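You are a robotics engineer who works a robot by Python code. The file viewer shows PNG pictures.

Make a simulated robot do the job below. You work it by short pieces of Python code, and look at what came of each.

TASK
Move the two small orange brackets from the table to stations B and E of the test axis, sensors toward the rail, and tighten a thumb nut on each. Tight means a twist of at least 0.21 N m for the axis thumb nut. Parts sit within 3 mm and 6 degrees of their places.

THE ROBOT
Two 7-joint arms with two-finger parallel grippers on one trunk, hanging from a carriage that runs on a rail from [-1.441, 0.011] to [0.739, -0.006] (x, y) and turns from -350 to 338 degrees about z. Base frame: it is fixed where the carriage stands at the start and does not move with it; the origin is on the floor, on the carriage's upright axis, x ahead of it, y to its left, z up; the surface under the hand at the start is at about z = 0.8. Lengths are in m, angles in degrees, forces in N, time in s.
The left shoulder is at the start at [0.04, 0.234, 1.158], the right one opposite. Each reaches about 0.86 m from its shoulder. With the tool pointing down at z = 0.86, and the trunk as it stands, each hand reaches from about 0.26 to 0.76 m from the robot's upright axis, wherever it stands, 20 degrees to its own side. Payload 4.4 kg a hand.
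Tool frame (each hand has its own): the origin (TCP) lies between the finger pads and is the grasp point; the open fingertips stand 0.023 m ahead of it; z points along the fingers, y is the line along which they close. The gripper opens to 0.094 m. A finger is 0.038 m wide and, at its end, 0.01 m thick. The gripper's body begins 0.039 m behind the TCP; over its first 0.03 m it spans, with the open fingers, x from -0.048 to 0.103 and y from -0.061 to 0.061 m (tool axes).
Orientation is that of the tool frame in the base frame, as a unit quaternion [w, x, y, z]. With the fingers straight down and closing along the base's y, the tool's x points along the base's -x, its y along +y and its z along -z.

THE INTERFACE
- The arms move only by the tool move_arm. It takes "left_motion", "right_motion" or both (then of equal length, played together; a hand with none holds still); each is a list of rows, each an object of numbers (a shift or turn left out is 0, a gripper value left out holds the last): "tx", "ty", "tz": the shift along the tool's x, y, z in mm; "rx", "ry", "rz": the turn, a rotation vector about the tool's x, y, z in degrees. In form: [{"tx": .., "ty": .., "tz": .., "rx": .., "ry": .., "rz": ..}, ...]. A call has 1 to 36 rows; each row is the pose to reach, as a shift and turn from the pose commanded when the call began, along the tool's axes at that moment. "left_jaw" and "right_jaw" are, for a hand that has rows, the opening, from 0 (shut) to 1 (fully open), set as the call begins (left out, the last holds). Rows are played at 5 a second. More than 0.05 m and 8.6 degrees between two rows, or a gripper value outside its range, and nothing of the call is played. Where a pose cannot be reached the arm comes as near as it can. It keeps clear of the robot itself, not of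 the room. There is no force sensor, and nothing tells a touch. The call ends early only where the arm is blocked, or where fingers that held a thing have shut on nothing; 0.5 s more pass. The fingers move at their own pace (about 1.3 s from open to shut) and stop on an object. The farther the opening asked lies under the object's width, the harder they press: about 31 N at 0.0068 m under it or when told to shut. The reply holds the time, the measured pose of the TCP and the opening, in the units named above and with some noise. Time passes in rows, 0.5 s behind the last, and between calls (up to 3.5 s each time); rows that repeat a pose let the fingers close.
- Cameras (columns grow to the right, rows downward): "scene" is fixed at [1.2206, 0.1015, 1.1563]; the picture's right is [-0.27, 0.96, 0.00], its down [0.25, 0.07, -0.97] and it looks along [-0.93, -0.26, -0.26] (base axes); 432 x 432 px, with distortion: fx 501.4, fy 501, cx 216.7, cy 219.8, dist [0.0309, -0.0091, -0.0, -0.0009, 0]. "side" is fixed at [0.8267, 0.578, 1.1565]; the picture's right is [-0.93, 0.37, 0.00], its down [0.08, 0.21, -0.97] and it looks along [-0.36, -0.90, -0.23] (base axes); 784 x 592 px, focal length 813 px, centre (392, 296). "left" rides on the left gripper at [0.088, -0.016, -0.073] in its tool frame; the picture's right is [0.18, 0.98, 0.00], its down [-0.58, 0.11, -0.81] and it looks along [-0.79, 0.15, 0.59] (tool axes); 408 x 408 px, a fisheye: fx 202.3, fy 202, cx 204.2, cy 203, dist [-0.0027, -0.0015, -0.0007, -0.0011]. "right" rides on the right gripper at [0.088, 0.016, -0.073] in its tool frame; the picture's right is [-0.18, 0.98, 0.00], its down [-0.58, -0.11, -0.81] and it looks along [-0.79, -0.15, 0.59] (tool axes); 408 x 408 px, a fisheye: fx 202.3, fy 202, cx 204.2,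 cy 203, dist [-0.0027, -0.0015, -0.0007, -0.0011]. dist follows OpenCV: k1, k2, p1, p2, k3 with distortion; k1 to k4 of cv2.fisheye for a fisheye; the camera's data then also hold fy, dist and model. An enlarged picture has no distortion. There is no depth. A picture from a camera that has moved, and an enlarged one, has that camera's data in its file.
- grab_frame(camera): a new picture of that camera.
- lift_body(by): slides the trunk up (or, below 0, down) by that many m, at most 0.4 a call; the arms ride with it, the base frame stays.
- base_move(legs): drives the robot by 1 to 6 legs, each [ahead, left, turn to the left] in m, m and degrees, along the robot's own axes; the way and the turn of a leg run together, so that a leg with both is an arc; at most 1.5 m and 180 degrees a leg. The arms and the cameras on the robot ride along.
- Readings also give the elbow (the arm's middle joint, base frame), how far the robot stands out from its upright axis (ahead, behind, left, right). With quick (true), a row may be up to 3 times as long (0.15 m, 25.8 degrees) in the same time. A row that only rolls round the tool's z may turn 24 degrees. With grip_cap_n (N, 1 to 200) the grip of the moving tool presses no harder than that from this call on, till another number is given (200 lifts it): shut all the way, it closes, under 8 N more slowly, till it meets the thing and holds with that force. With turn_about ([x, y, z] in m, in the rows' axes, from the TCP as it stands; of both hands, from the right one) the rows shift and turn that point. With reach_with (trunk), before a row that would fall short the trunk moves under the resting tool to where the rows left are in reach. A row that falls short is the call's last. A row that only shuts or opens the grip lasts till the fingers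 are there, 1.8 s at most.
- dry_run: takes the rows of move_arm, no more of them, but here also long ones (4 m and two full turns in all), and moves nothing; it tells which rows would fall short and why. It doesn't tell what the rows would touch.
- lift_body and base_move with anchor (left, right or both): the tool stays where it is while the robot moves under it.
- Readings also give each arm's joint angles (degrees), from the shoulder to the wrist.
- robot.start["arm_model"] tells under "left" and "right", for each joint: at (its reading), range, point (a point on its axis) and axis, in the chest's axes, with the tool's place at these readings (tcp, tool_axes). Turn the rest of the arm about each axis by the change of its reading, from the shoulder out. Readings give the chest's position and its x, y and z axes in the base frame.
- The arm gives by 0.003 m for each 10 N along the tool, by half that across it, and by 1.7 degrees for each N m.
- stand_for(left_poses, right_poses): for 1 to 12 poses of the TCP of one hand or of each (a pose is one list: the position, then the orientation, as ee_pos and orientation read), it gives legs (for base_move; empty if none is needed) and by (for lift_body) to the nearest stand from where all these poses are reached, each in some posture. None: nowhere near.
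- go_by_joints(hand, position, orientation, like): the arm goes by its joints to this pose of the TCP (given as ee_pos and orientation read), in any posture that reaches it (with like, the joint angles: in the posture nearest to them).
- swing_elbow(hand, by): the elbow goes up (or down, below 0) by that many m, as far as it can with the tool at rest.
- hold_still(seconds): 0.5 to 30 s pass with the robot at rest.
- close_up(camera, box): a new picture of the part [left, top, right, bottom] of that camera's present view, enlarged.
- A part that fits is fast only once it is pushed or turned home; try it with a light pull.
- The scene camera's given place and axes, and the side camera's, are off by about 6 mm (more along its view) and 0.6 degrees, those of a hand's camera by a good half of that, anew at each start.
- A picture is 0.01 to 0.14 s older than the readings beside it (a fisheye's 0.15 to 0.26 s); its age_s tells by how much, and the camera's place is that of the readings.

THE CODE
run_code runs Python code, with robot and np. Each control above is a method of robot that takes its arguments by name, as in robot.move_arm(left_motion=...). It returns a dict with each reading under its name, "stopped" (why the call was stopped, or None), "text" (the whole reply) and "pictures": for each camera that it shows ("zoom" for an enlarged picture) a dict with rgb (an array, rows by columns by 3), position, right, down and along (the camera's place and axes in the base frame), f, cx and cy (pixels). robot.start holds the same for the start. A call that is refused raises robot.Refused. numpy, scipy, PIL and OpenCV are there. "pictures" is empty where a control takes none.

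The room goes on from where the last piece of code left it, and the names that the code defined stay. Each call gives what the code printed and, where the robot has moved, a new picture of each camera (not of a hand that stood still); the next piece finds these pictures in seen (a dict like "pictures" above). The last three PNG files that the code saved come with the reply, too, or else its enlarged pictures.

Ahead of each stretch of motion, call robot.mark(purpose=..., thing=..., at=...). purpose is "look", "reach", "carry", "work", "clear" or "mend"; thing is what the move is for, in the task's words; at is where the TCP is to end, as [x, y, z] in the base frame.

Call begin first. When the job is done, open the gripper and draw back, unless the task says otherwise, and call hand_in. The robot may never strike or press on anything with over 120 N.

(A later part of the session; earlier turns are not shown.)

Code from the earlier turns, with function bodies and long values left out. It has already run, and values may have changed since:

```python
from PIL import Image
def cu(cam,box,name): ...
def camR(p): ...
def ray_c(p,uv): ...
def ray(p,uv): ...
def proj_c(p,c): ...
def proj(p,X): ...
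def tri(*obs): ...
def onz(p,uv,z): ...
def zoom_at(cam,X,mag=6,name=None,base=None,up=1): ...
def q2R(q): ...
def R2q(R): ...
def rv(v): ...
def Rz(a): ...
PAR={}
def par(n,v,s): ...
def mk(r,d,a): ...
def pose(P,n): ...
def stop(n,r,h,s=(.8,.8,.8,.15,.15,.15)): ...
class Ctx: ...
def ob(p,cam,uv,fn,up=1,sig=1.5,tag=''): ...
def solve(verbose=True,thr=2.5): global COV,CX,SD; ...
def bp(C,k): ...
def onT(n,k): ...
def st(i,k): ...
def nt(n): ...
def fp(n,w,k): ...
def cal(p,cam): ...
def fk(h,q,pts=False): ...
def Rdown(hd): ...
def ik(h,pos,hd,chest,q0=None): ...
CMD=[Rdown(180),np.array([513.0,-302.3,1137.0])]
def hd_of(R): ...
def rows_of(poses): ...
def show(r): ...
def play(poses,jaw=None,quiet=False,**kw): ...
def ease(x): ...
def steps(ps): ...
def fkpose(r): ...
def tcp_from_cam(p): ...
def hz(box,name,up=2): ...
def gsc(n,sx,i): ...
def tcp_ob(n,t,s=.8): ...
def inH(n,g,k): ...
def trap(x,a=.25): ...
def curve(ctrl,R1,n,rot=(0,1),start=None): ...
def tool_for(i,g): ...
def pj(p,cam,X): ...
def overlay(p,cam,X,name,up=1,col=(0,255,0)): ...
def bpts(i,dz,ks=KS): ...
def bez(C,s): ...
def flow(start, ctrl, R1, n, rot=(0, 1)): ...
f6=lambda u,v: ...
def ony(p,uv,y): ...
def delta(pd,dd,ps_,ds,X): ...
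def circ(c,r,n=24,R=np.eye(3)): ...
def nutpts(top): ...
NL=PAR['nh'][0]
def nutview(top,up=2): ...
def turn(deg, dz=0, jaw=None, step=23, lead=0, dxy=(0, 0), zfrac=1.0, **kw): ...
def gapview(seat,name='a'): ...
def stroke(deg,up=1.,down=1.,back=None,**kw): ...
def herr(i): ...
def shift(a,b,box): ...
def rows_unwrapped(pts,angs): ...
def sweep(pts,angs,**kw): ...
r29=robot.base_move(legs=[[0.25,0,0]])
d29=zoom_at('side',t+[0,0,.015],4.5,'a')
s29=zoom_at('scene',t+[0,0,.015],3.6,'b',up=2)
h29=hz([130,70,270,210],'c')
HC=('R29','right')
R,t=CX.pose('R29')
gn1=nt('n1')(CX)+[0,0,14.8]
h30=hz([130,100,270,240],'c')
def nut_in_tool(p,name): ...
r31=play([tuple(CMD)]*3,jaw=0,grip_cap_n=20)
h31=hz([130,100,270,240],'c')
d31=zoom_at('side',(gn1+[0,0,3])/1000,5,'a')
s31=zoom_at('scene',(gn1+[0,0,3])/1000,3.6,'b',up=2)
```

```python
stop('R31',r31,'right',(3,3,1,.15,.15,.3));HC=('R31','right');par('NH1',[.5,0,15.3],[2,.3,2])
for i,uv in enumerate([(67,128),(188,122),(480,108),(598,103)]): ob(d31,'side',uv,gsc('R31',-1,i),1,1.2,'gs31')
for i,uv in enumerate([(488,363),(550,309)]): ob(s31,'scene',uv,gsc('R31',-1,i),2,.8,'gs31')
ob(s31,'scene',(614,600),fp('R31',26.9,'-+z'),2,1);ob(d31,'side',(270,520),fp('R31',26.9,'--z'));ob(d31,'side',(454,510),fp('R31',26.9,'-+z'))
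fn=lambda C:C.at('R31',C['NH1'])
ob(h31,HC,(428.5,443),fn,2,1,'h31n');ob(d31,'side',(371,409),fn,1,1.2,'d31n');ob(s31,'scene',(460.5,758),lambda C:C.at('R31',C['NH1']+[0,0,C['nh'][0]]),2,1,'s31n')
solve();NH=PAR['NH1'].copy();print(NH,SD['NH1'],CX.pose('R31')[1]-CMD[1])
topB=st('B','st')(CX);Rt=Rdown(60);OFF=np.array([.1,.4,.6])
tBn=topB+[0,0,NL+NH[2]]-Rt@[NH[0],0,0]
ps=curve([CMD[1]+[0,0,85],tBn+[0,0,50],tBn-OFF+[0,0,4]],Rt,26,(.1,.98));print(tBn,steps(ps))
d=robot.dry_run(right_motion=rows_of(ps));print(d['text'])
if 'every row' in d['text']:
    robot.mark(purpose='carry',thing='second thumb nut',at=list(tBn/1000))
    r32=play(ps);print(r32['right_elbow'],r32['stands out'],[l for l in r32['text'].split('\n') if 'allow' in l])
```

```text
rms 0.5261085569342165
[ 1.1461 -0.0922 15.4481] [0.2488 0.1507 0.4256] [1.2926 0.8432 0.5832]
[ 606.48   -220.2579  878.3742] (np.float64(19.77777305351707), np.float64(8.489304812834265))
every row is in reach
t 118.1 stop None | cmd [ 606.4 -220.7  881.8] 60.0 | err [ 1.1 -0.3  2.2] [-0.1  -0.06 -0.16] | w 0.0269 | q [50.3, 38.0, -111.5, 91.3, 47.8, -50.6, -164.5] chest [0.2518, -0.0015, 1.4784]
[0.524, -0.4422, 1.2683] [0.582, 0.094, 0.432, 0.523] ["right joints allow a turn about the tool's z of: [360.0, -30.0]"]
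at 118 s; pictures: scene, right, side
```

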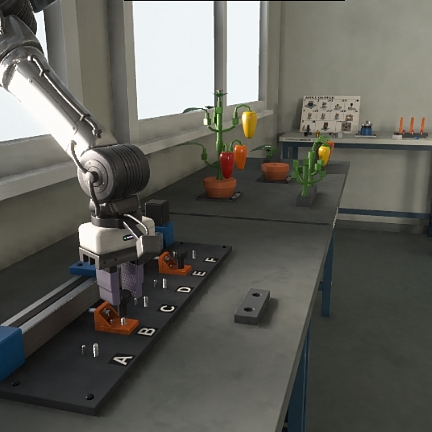

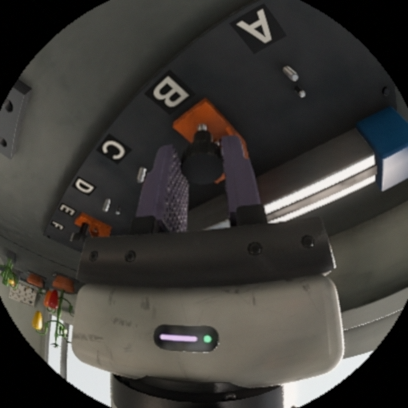

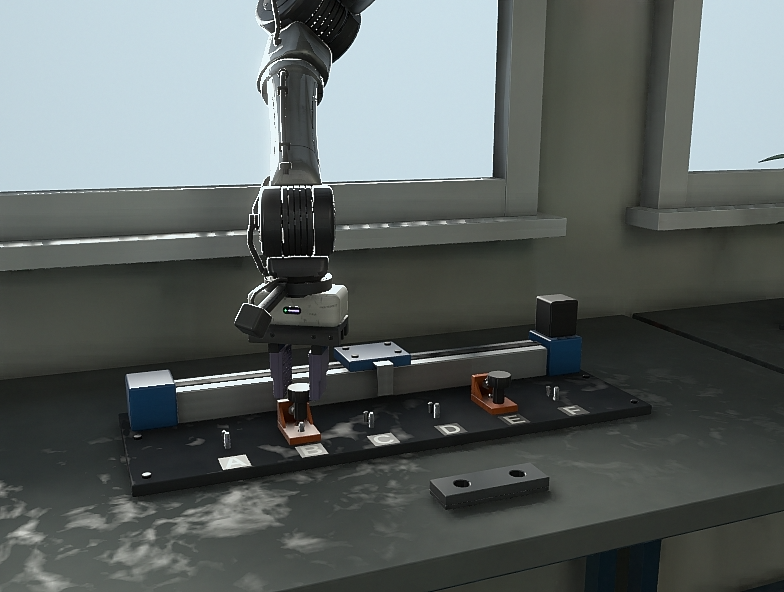

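```python
d32,s32=nutview(topB+[0,0,NL+4]);h32=hz([130,100,270,240],'c');nut_in_tool(h32,'c')
print(pj(d32,'side',topB),pj(s32,'scene',topB)*2)
```

```text
side bottom/top [[375.0, 467.0], [371.0, 285.0]] scene [[493.0, 687.0], [478.0, 429.0]]
[[375.0327 487.6453]] [[494.8974 716.7569]]
at 118 s; pictures: a.png, b.png, c.png
```

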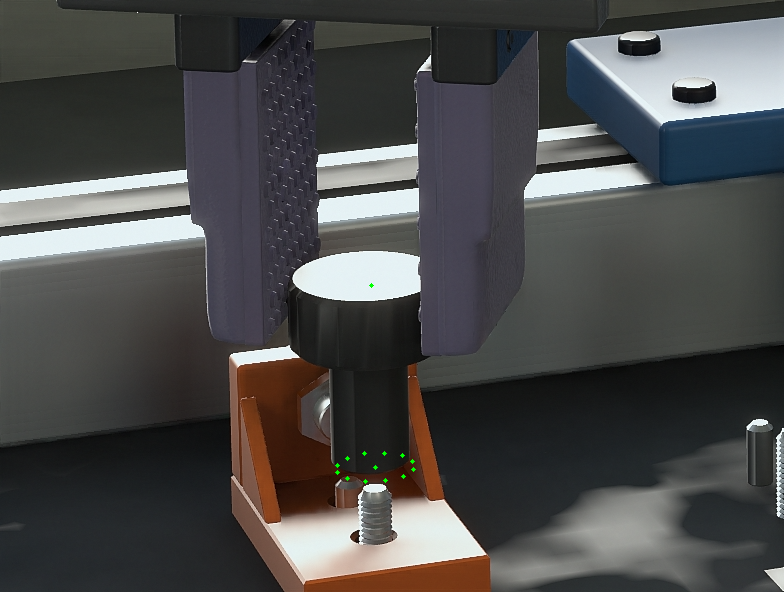

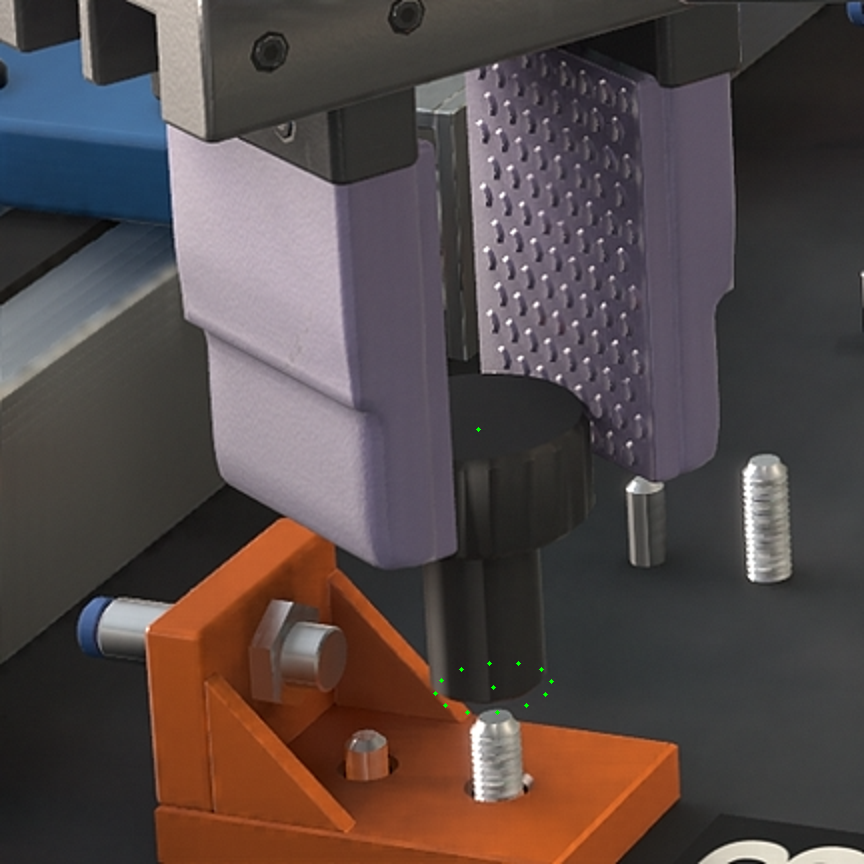

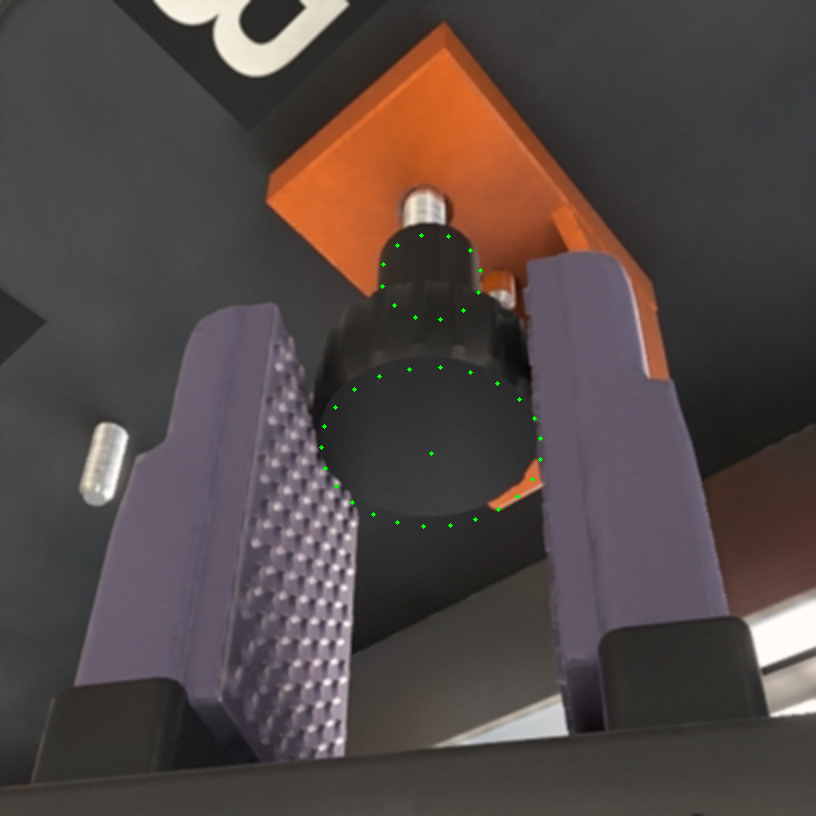

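```python
e=delta(d32,(-4.3,-9),s32,(-5,-11),topB+[0,0,4]);print(e)
c=CMD[1].copy();k=-.7*np.array([e[0],e[1],0]);tot=4+e[2]+4.6
r33=play([(CMD[0],c+k*a+[0,0,-z*tot]) for a,z in [(.5,.07),(1,.23),(1,.42),(1,.58),(1,.72),(1,.85),(1,.95),(1,1)]])
seatB=st('B','sb')(CX)+[0,0,PAR['bg'][3]+NL]
```

```text
[ 0.6898 -0.2306  1.761 ]
t 119.8 stop None | cmd [ 605.9 -220.5  871.4] 60.0 | err [0.1 0.5 4.3] [ 0.    0.   -0.16] | w 0.0269 | q [49.5, 37.2, -111.6, 89.3, 47.8, -49.4, -164.9] chest [0.2519, -0.0015, 1.4785]
at 120 s; pictures: scene, right, side
```

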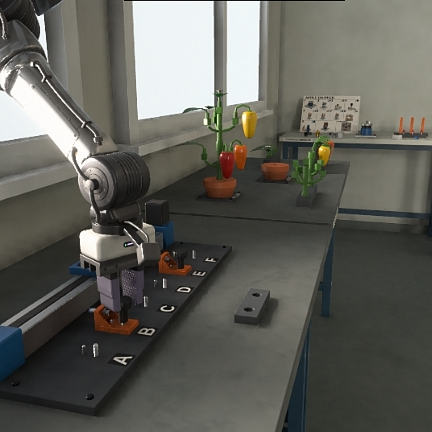

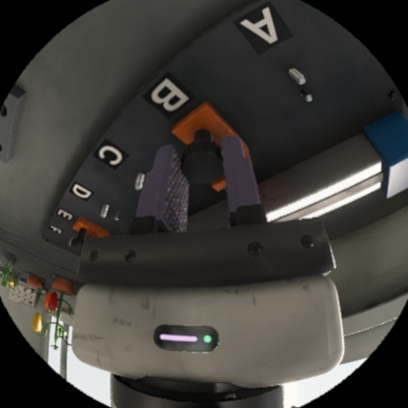

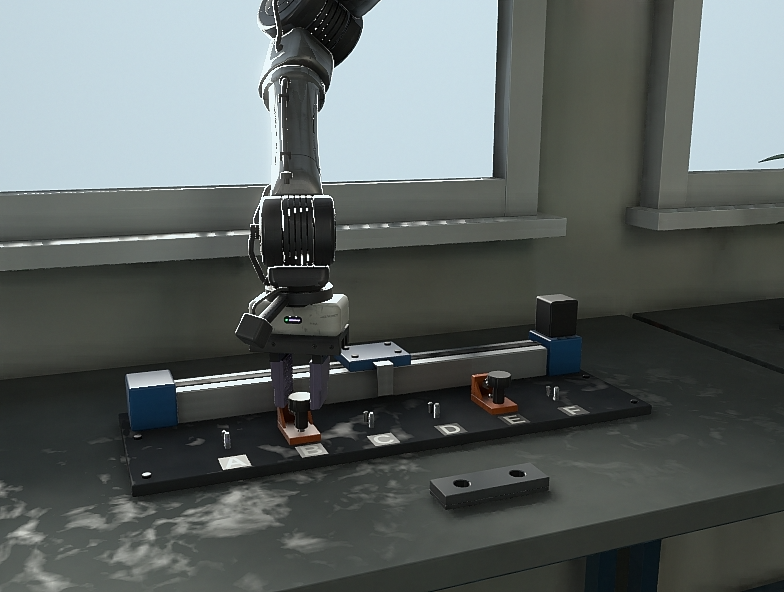

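```python
d33,s33=nutview(seatB+[0,0,4]);h33=hz([130,100,270,240],'c');nut_in_tool(h33,'c')
```

```text
side bottom/top [[376.0, 465.0], [372.0, 284.0]] scene [[497.0, 692.0], [482.0, 435.0]]
at 120 s; pictures: a.png, b.png, c.png
```

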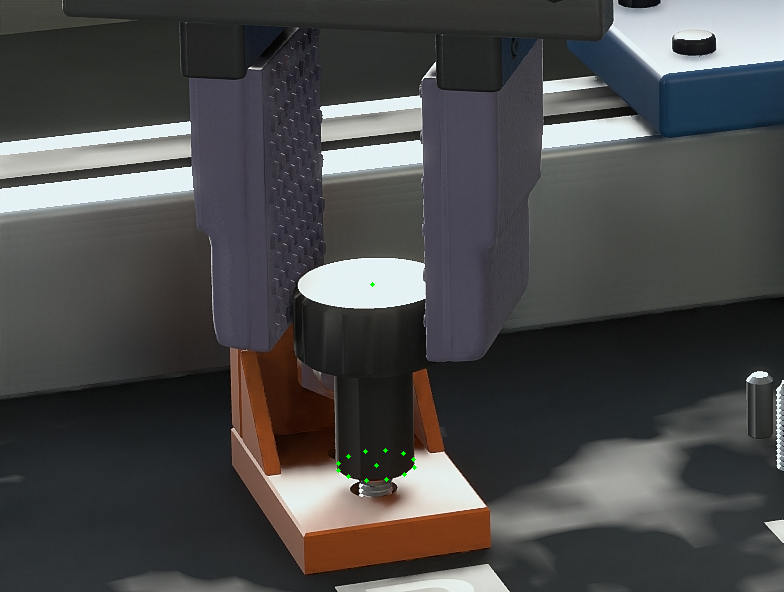

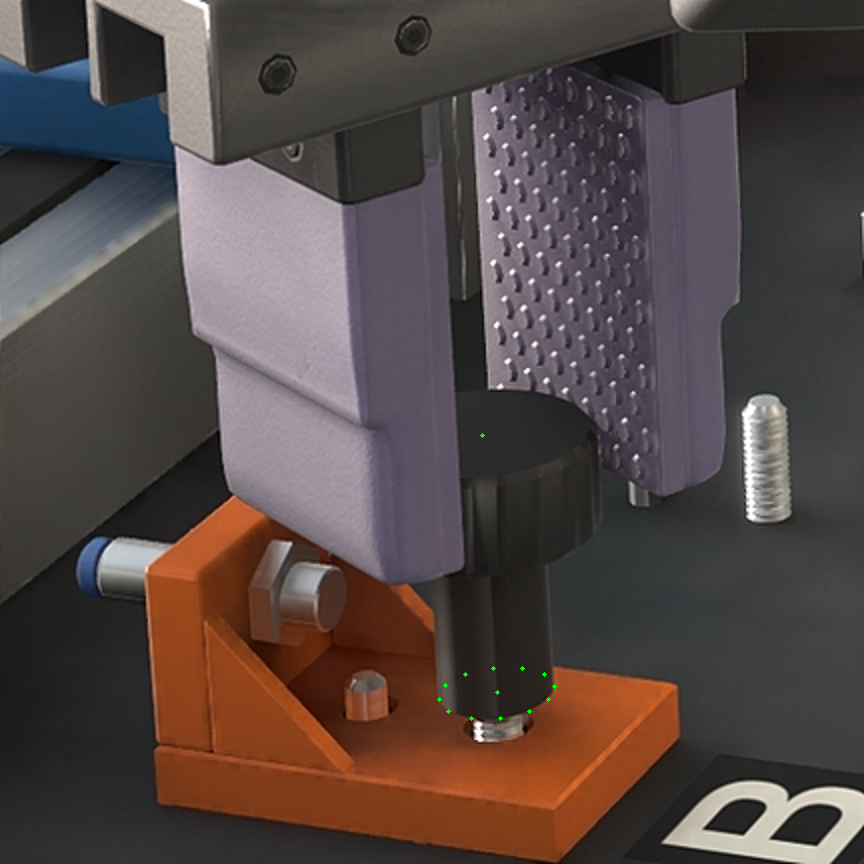

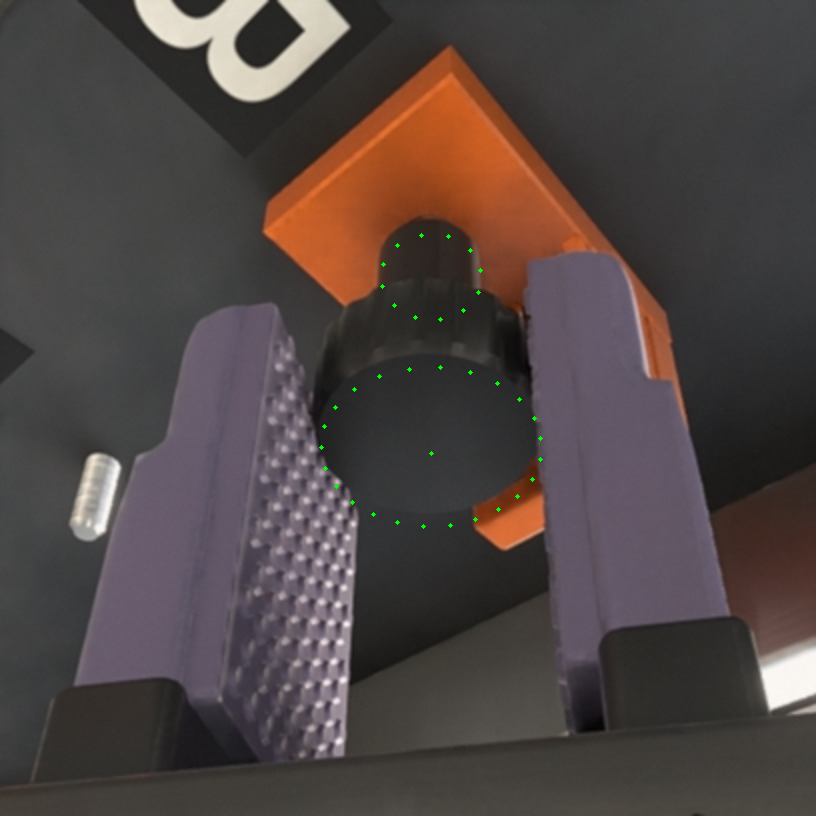

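```python
robot.mark(purpose='work',thing='second thumb nut',at=list((seatB+[0,0,15])/1000))
ex_=np.array([1.2,0,0]);axis=CMD[1]+CMD[0]@ex_
w=np.ones(17);w[0]=w[-1]=.5;f=np.cumsum(w)/w.sum()
angs=[360*a for a in f];pts=[axis-CMD[0]@Rz(360*a)@ex_+[0,0,-1.3*min(1,a/.7)] for a in f]
try: r34=sweep(pts,angs);print(r34['right_elbow'],r34['stands out'])
except robot.Refused as ex: print('refused',ex)
```

```text
t 123.6 stop None | cmd [ 605.9 -220.5  870.1] 60.0 | err [ 0.8 -1.6  3. ] [ 0.04  0.16 -0.16] | w 0.0269 | q [-4.7, 6.6, -10.2, 89.0, 5.5, -83.5, 130.2] chest [0.2514, -0.0019, 1.4778]
[0.2907, -0.2724, 1.1058] [0.583, 0.094, 0.432, 0.332]
at 124 s; pictures: scene, side
```

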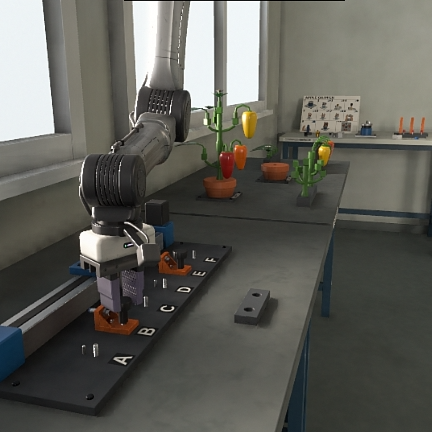

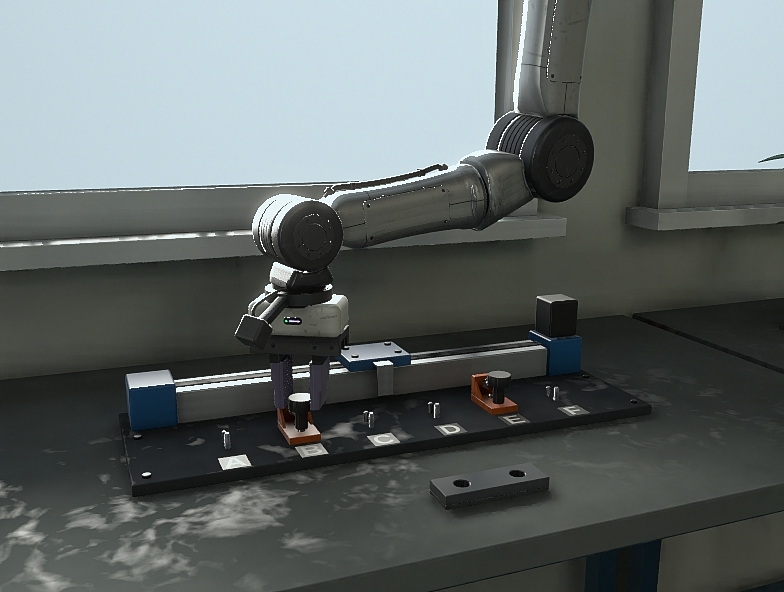

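```python
d34=gapview(seatB)
```

```text
gap mm 3.97 [2.8 3.1 3.1 3.  3.1 3.1 3.2 5.  5.7 5.6 5.9]
at 124 s; pictures: a.png
```

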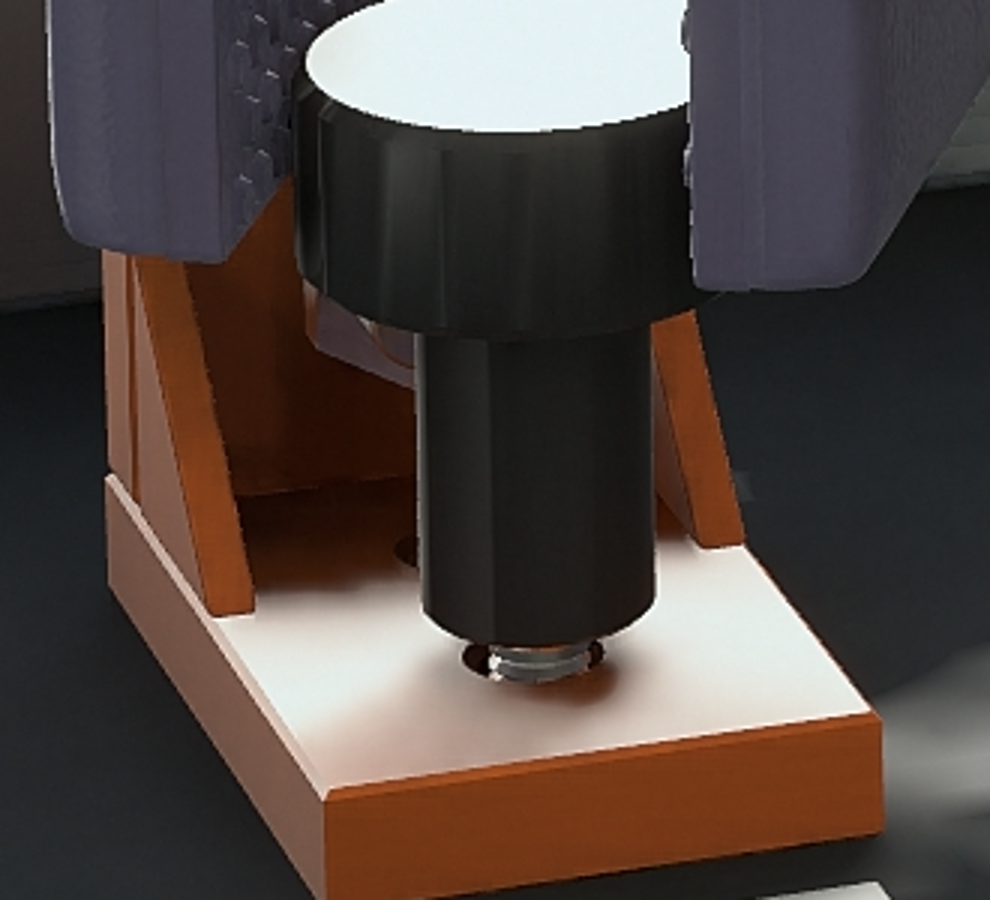

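```python
def gapview(seat,name='a'):
    d=zoom_at('side',(seat+[0,0,-5])/1000,6);b=seat-[0,0,NL];u,v=pj(d,'side',b)[0];sc_=(pj(d,'side',b)[0]-pj(d,'side',b+[0,0,1])[0])[1]
    red=d['rgb'].astype(float)[...,0];C=pj(d,'side',circ(b,6.9,200));C=C[C[:,1]>v-1];g=[]
    for du in list(range(-32,-26))+list(range(27,33)):
        x=int(round(u+du));y0=C[np.argmin(abs(C[:,0]-x-.5))][1];col=red[int(y0)-32:int(y0)+10,x];th=60
        k=np.where(col>th)[0]
        if len(k) and k[0]>0: k=k[0]-1;g.append((y0-(int(y0)-32+k+.5+(th-col[k])/(col[k+1]-col[k])))/sc_)
    print('gap mm',np.round(np.mean(g),2),np.round(g,1))
    Image.fromarray(d['rgb'][int(v)-235:int(v)+90,int(u)-180:int(u)+150]).resize((990,975),Image.BICUBIC).save(name+'.png');return d
dd=(axis-CMD[1])[:2]
r=turn(-360,.3,jaw=.39,lead=2,dxy=tuple(dd));assert not r['stopped'];print(r['right_elbow'],r['stands out'])
gapview(seatB,'b')
play([tuple(CMD)],jaw=0)
r35=turn(360,1.0);d35=gapview(seatB)
```

```text
t 128.2 stop None | cmd [ 606.5 -219.5  869.8] 60.0 | err [ 0.5 -1.   1.9] [-0.2  -0.11  0.41] | w 0.0367 | q [48.9, 36.9, -111.2, 88.7, 47.4, -49.4, -165.6] chest [0.2512, -0.0021, 1.478]
[0.5252, -0.4364, 1.2643] [0.582, 0.094, 0.432, 0.517]
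gap mm 3.0 [3.  2.9 3.  2.9 2.9 2.8 3.  3.  3.  3.1 3.2 3.2]
t 129.3 stop None | cmd [ 606.5 -219.5  869.8] 60.0 | err [ 0.4 -0.6  1.9] [-0.14 -0.21 -0.16] | w 0.0266 | q [48.8, 36.9, -111.0, 88.7, 47.3, -49.5, -165.1] chest [0.2512, -0.0021, 1.478]
t 133.1 stop None | cmd [ 606.5 -219.5  868.8] 60.0 | err [ 1.  -0.4  2.8] [0.08 0.31 0.  ] | w 0.0266 | q [-4.5, 6.8, -10.7, 88.6, 5.9, -83.2, 130.5] chest [0.2524, -0.0016, 1.4774]
gap mm 1.99 [2.  1.9 2.  1.9 1.9 1.8 2.  2.  2.  2.1 2.1 2.1]
at 133 s; pictures: scene, side, b.png, a.png
```

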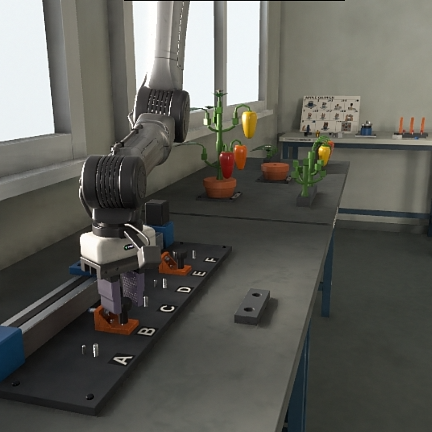

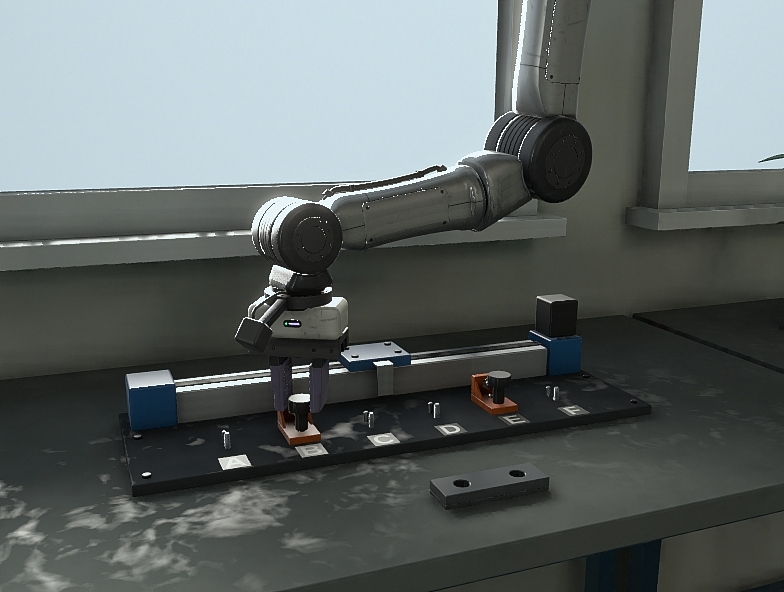

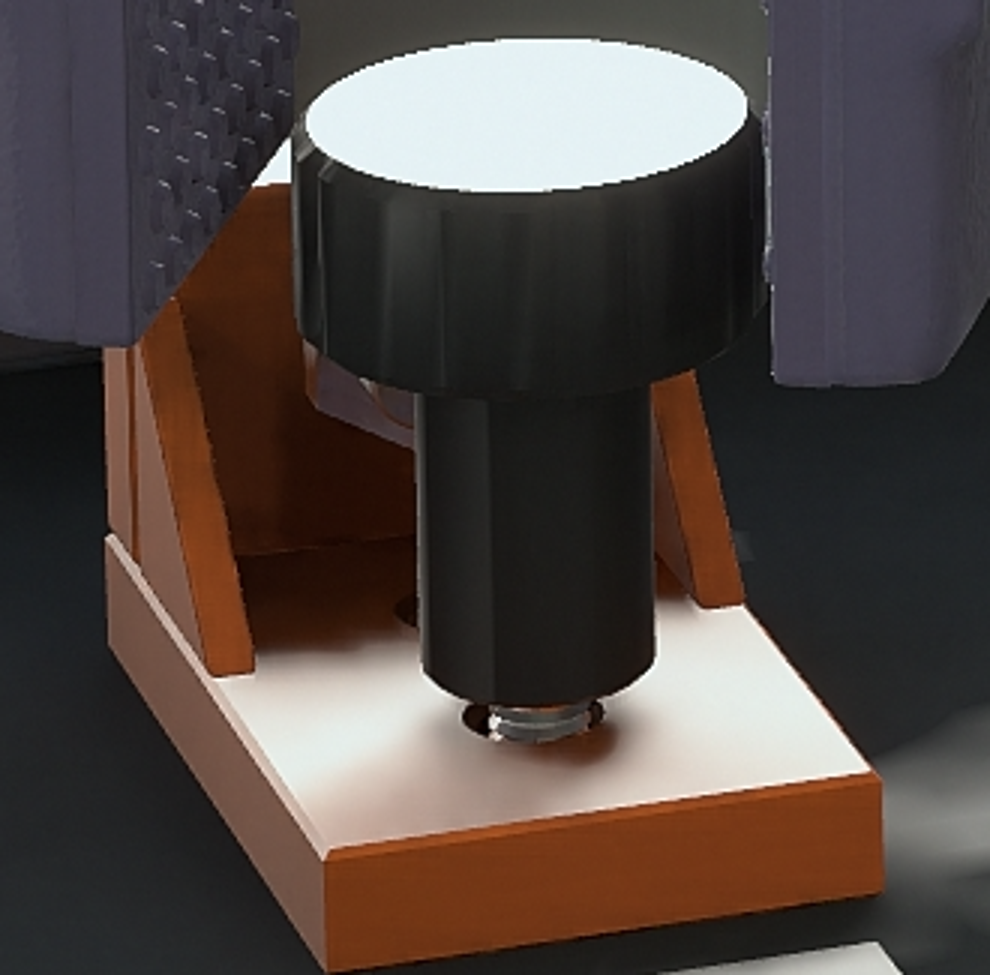

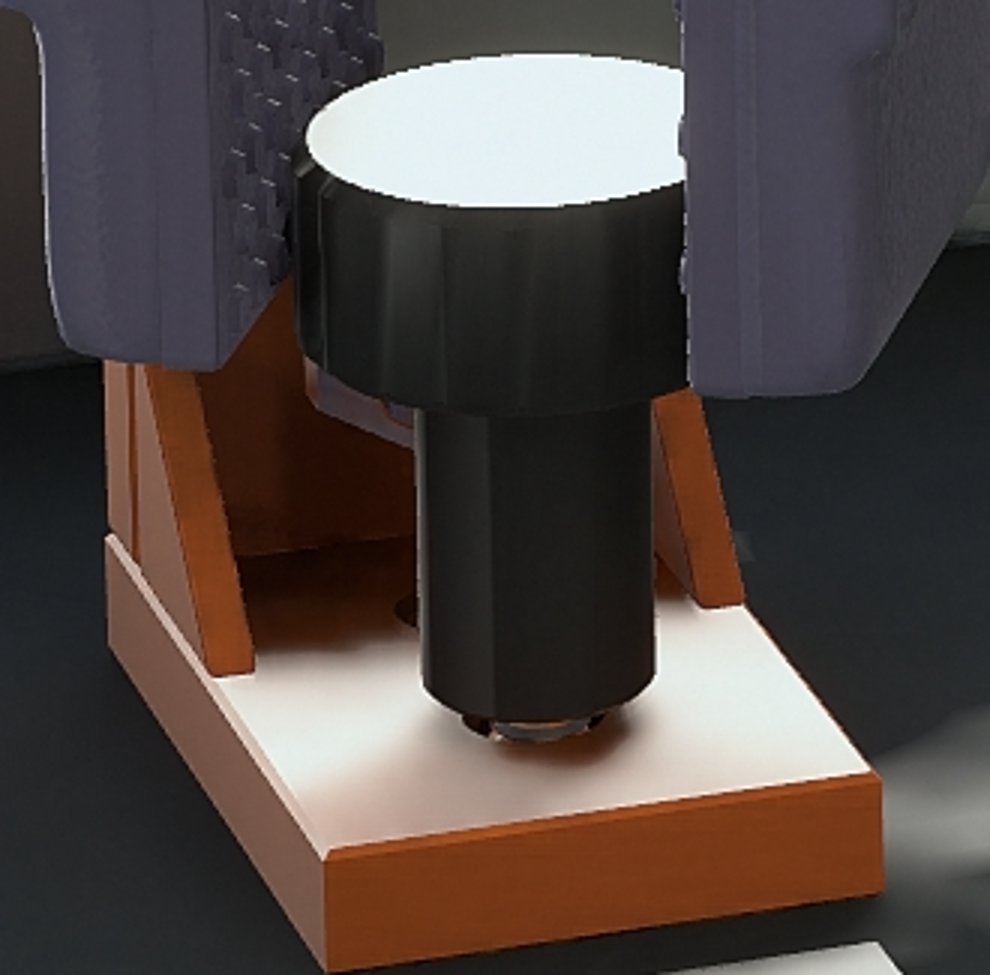

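```python
r36=stroke(360,up=.5);d36=gapview(seatB,'b')
assert not r36['stopped']
r37=stroke(360,up=.9,down=.9,grip_cap_n=200);d37=gapview(seatB);print(herr(-1),[l for l in r37['text'].split('\n') if 'allow' in l])
```

```text
t 137.5 stop None | cmd [ 606.5 -219.5  869.3] 60.0 | err [ 0.2 -0.6  1.8] [ 0.16 -0.04  0.16] | w 0.0367 | q [49.4, 36.8, -112.0, 88.6, 47.8, -48.7, -165.1] chest [0.2518, -0.0014, 1.4785]
t 138.7 stop None | cmd [ 606.5 -219.5  869.3] 60.0 | err [ 0.2 -0.6  1.8] [ 0.06 -0.1   0.1 ] | w 0.0267 | q [49.4, 36.9, -112.0, 88.6, 47.8, -48.7, -165.1] chest [0.2518, -0.0015, 1.4785]
t 142.7 stop None | cmd [ 606.5 -219.5  868.3] 60.0 | err [-0.2 -1.1  2. ] [ 0.2   0.11 -0.25] | w 0.0267 | q [-4.4, 7.2, -11.1, 88.5, 6.3, -82.9, 131.0] chest [0.2518, -0.0029, 1.4769]
[0.2911, -0.2781, 1.1037] [0.582, 0.094, 0.432, 0.337]
gap mm 0.94 [0.9 1.  0.9 0.9 0.8 0.9 0.9 1.  0.9 1.  1.  1. ]
t 147.5 stop None | cmd [ 606.5 -219.5  869.2] 60.0 | err [-0.2 -0.9  0.9] [-0.17  0.3   0.41] | w 0.0367 | q [49.5, 36.6, -112.1, 88.3, 48.3, -48.9, -165.5] chest [0.2515, -0.0018, 1.4781]
t 148.4 stop None | cmd [ 606.5 -219.5  869.2] 60.0 | err [1.2 0.1 1.5] [-0.17  0.3   0.  ] | w 0.0266 | q [49.5, 36.5, -112.0, 88.2, 48.5, -49.0, -165.2] chest [0.2514, -0.0017, 1.4781]
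t 152.2 stop None | cmd [ 606.5 -219.5  868.3] 60.0 | err [0.6 1.3 1.7] [-0.06  0.1   0.  ] | w 0.0266 | q [-4.4, 7.0, -11.1, 88.1, 6.0, -82.6, 130.7] chest [0.2516, -0.0015, 1.4779]
[0.2923, -0.2728, 1.1054] [0.582, 0.094, 0.432, 0.335]
gap mm -0.05 [-0.  -0.  -0.  -0.  -0.1 -0.1 -0.  -0.1 -0.1 -0.  -0.  -0. ]
0.18 ["right joints allow a turn about the tool's z of: [60.0, -360.0]"]
at 152 s; pictures: scene, side, b.png, a.png
```

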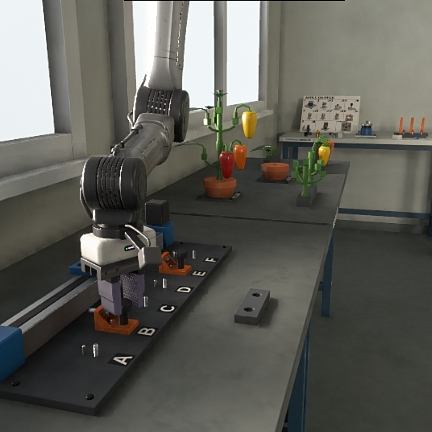

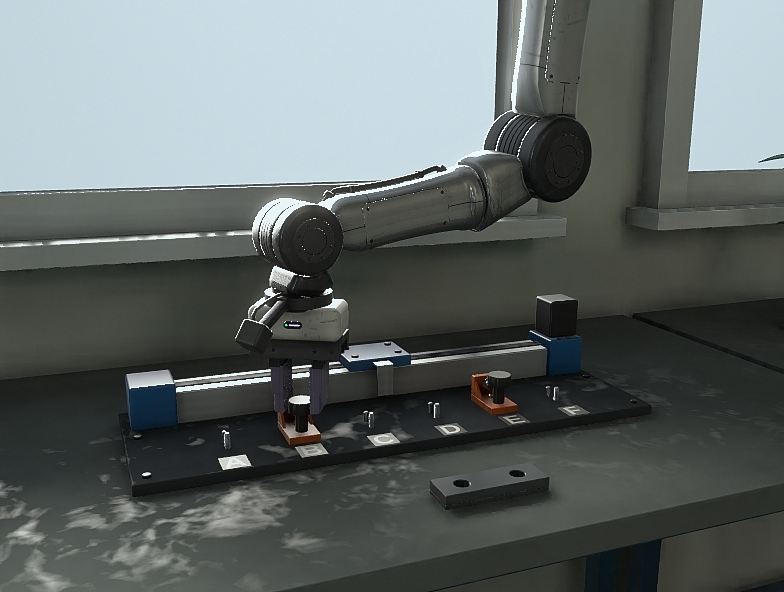

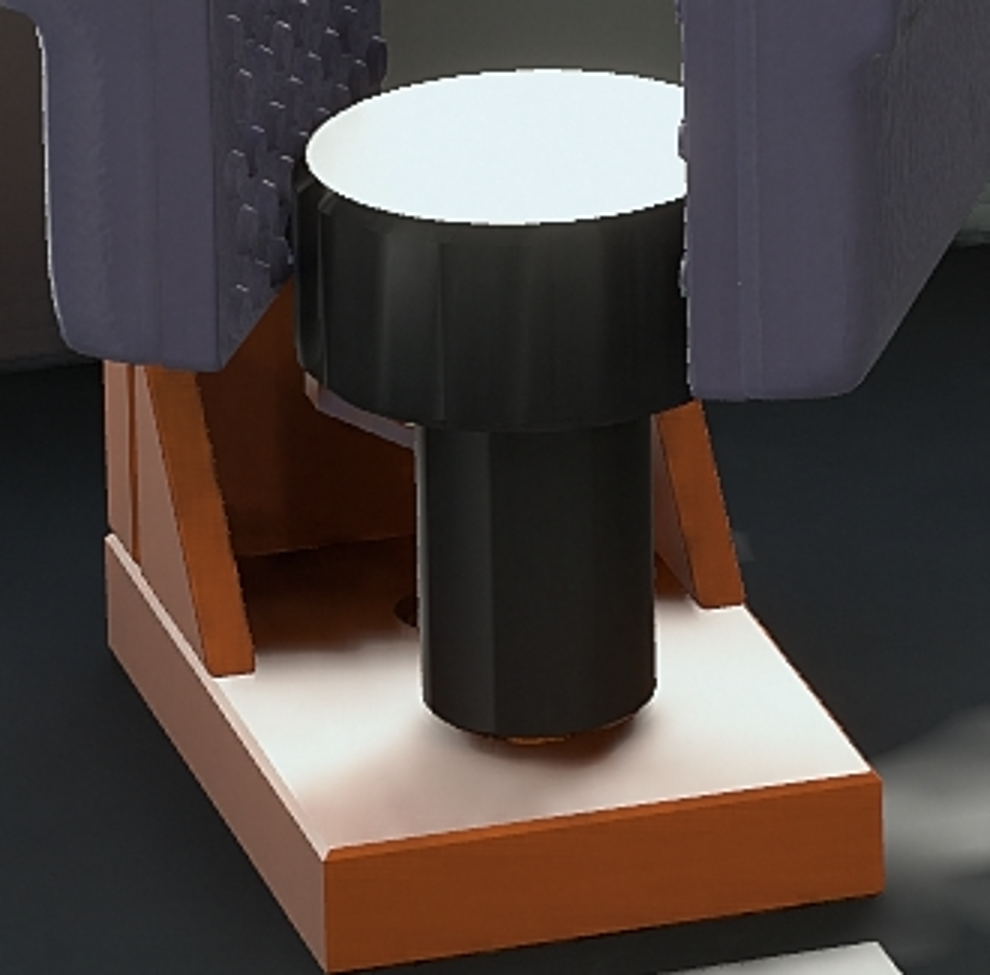

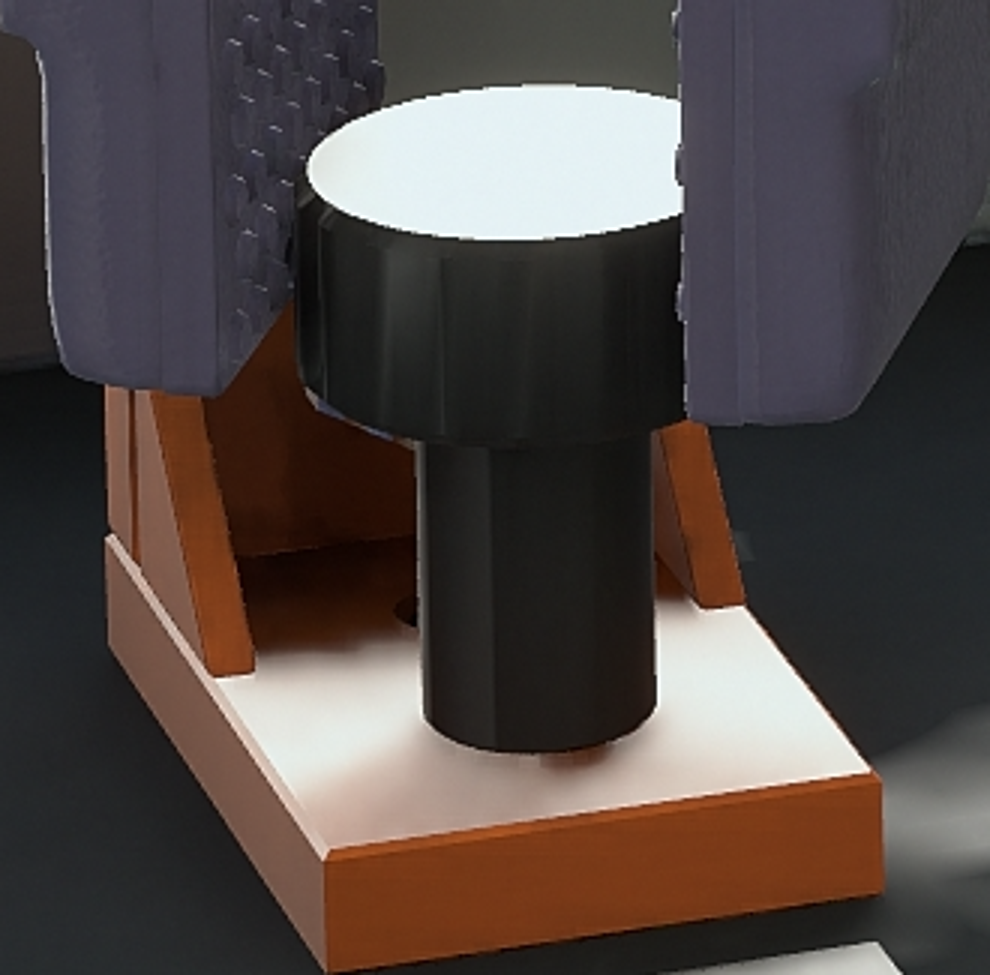

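```python
h37=hz([160,120,250,210],'b')
r38=turn(45,0,step=7);print(herr(-1),r38['right_elbow'],[l for l in r38['text'].split('\n') if 'allow' in l])
d38=gapview(seatB);h38=hz([160,120,250,210],'c')
```

```text
t 154.4 stop None | cmd [ 606.5 -219.5  868.3] 15.0 | err [0.1 1.1 1.8] [0.   0.   0.51] | w 0.0263 | q [-5.2, -6.1, 4.4, 88.2, -5.7, -82.6, 160.2] chest [0.2514, -0.0018, 1.4778]
0.58 [0.2875, -0.1999, 1.1046] ["right joints allow a turn about the tool's z of: [10.0, -360.0]"]
gap mm -0.05 [ 0.  -0.  -0.1 -0.  -0.1 -0.1 -0.  -0.1 -0.1 -0.2  0.1 -0. ]
at 154 s; pictures: scene, right, side, b.png, a.png, c.png
```

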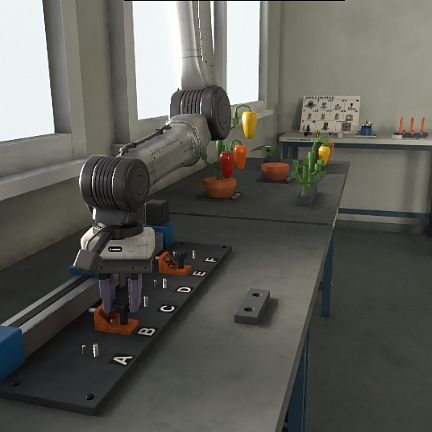

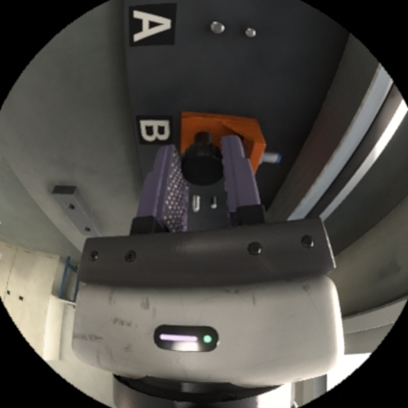

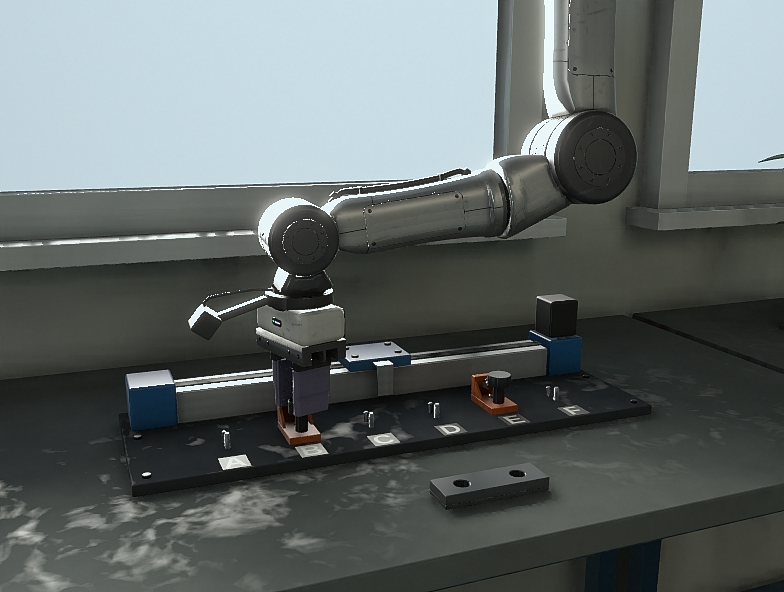

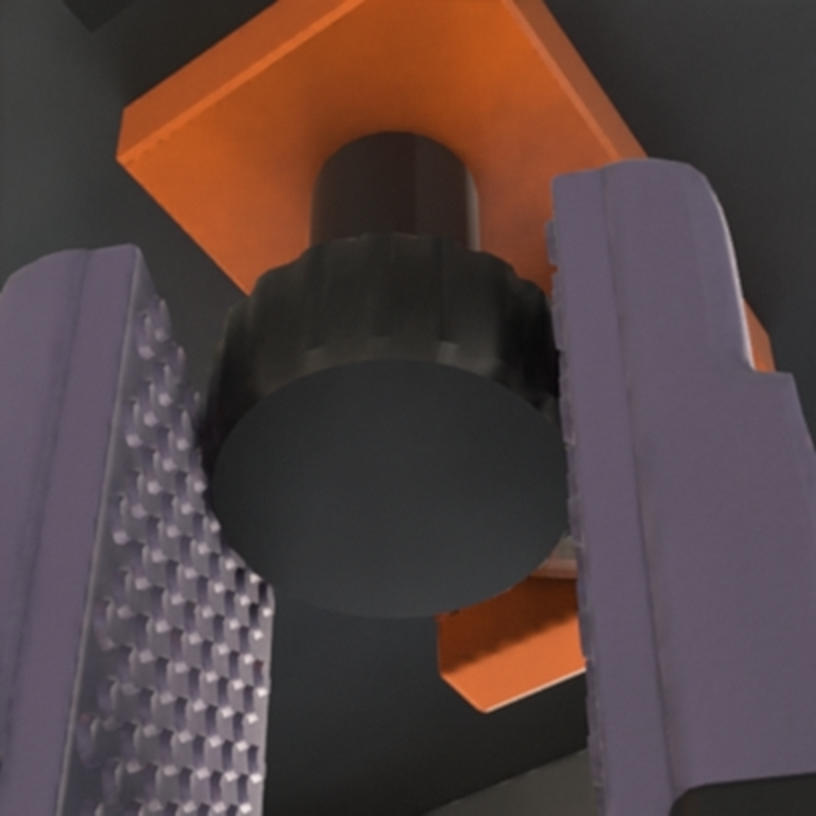

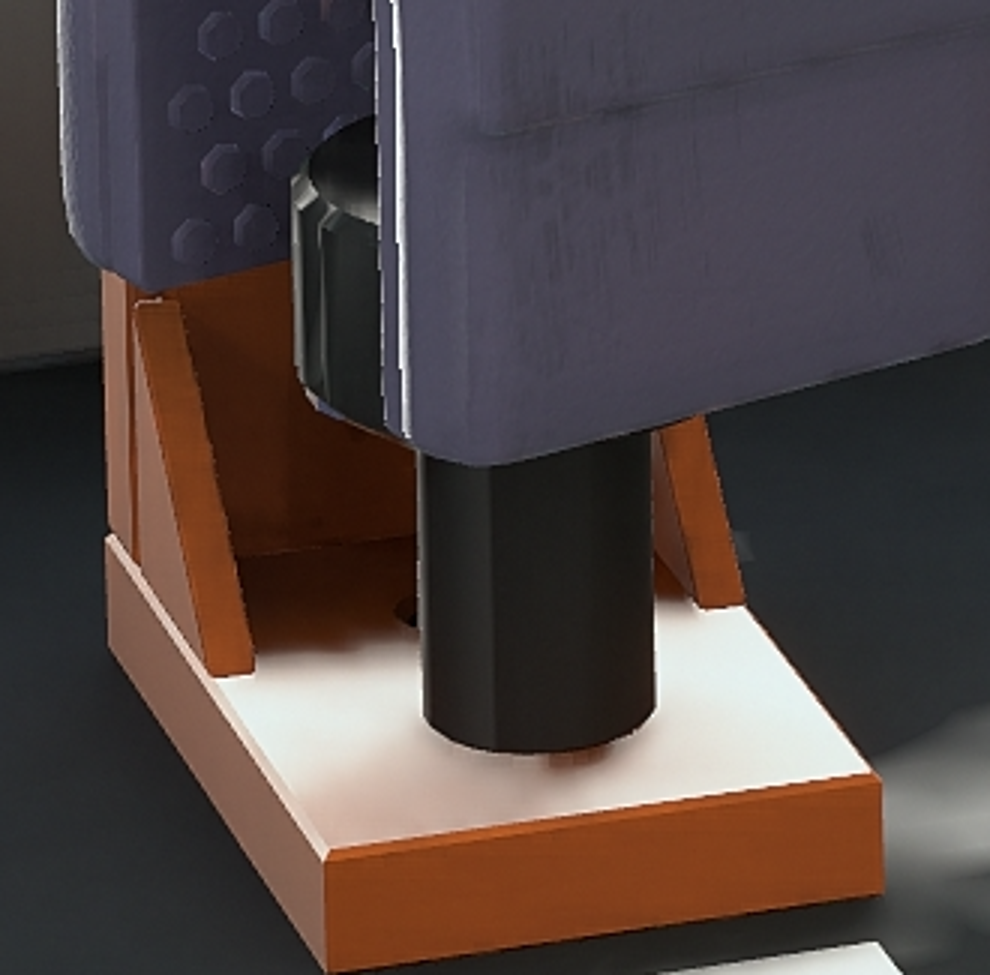

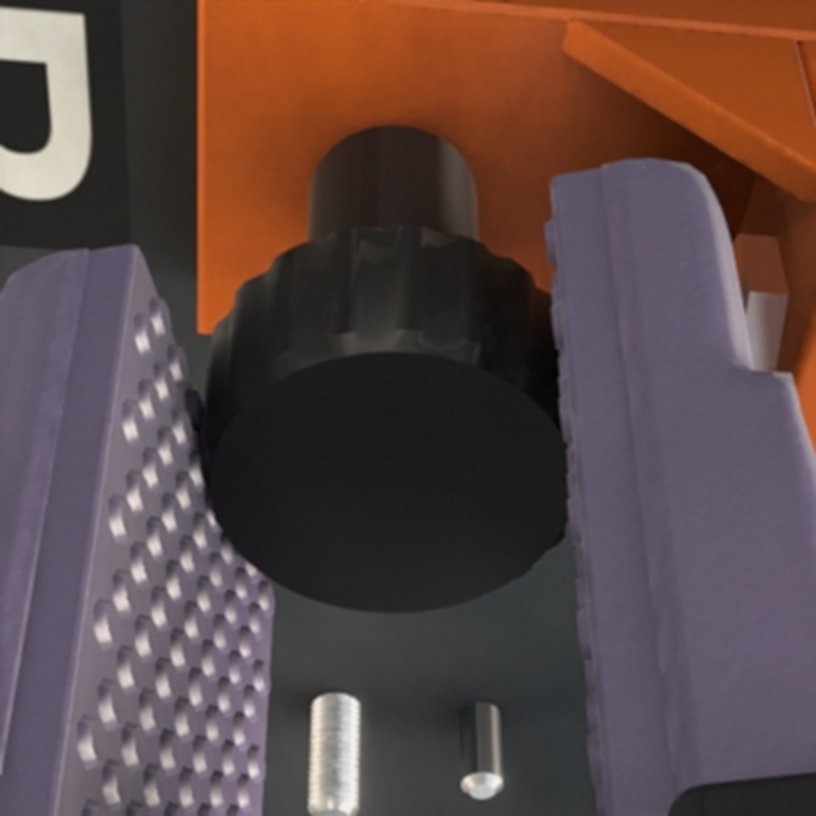

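```python
s38=zoom_at('scene',(seatB+[40,15,75])/1000,3.3)
robot.mark(purpose='clear',thing='second thumb nut',at=list((CMD[1]+[0,40,110])/1000))
r39=play([tuple(CMD)],jaw=.6);print(herr(-2),herr(-1))
s39=zoom_at('scene',(seatB+[40,15,75])/1000,3.3,'b',up=2)
```

```text
t 156.3 stop None | cmd [ 606.5 -219.5  868.3] 15.0 | err [-0.2  0.2  1.3] [0.   0.   0.06] | w 0.0565 | q [-5.2, -6.3, 4.6, 88.3, -5.9, -82.6, 160.6] chest [0.2515, -0.0017, 1.4778]
0.58 -0.02
at 156 s; pictures: scene, right, side, b.png
```

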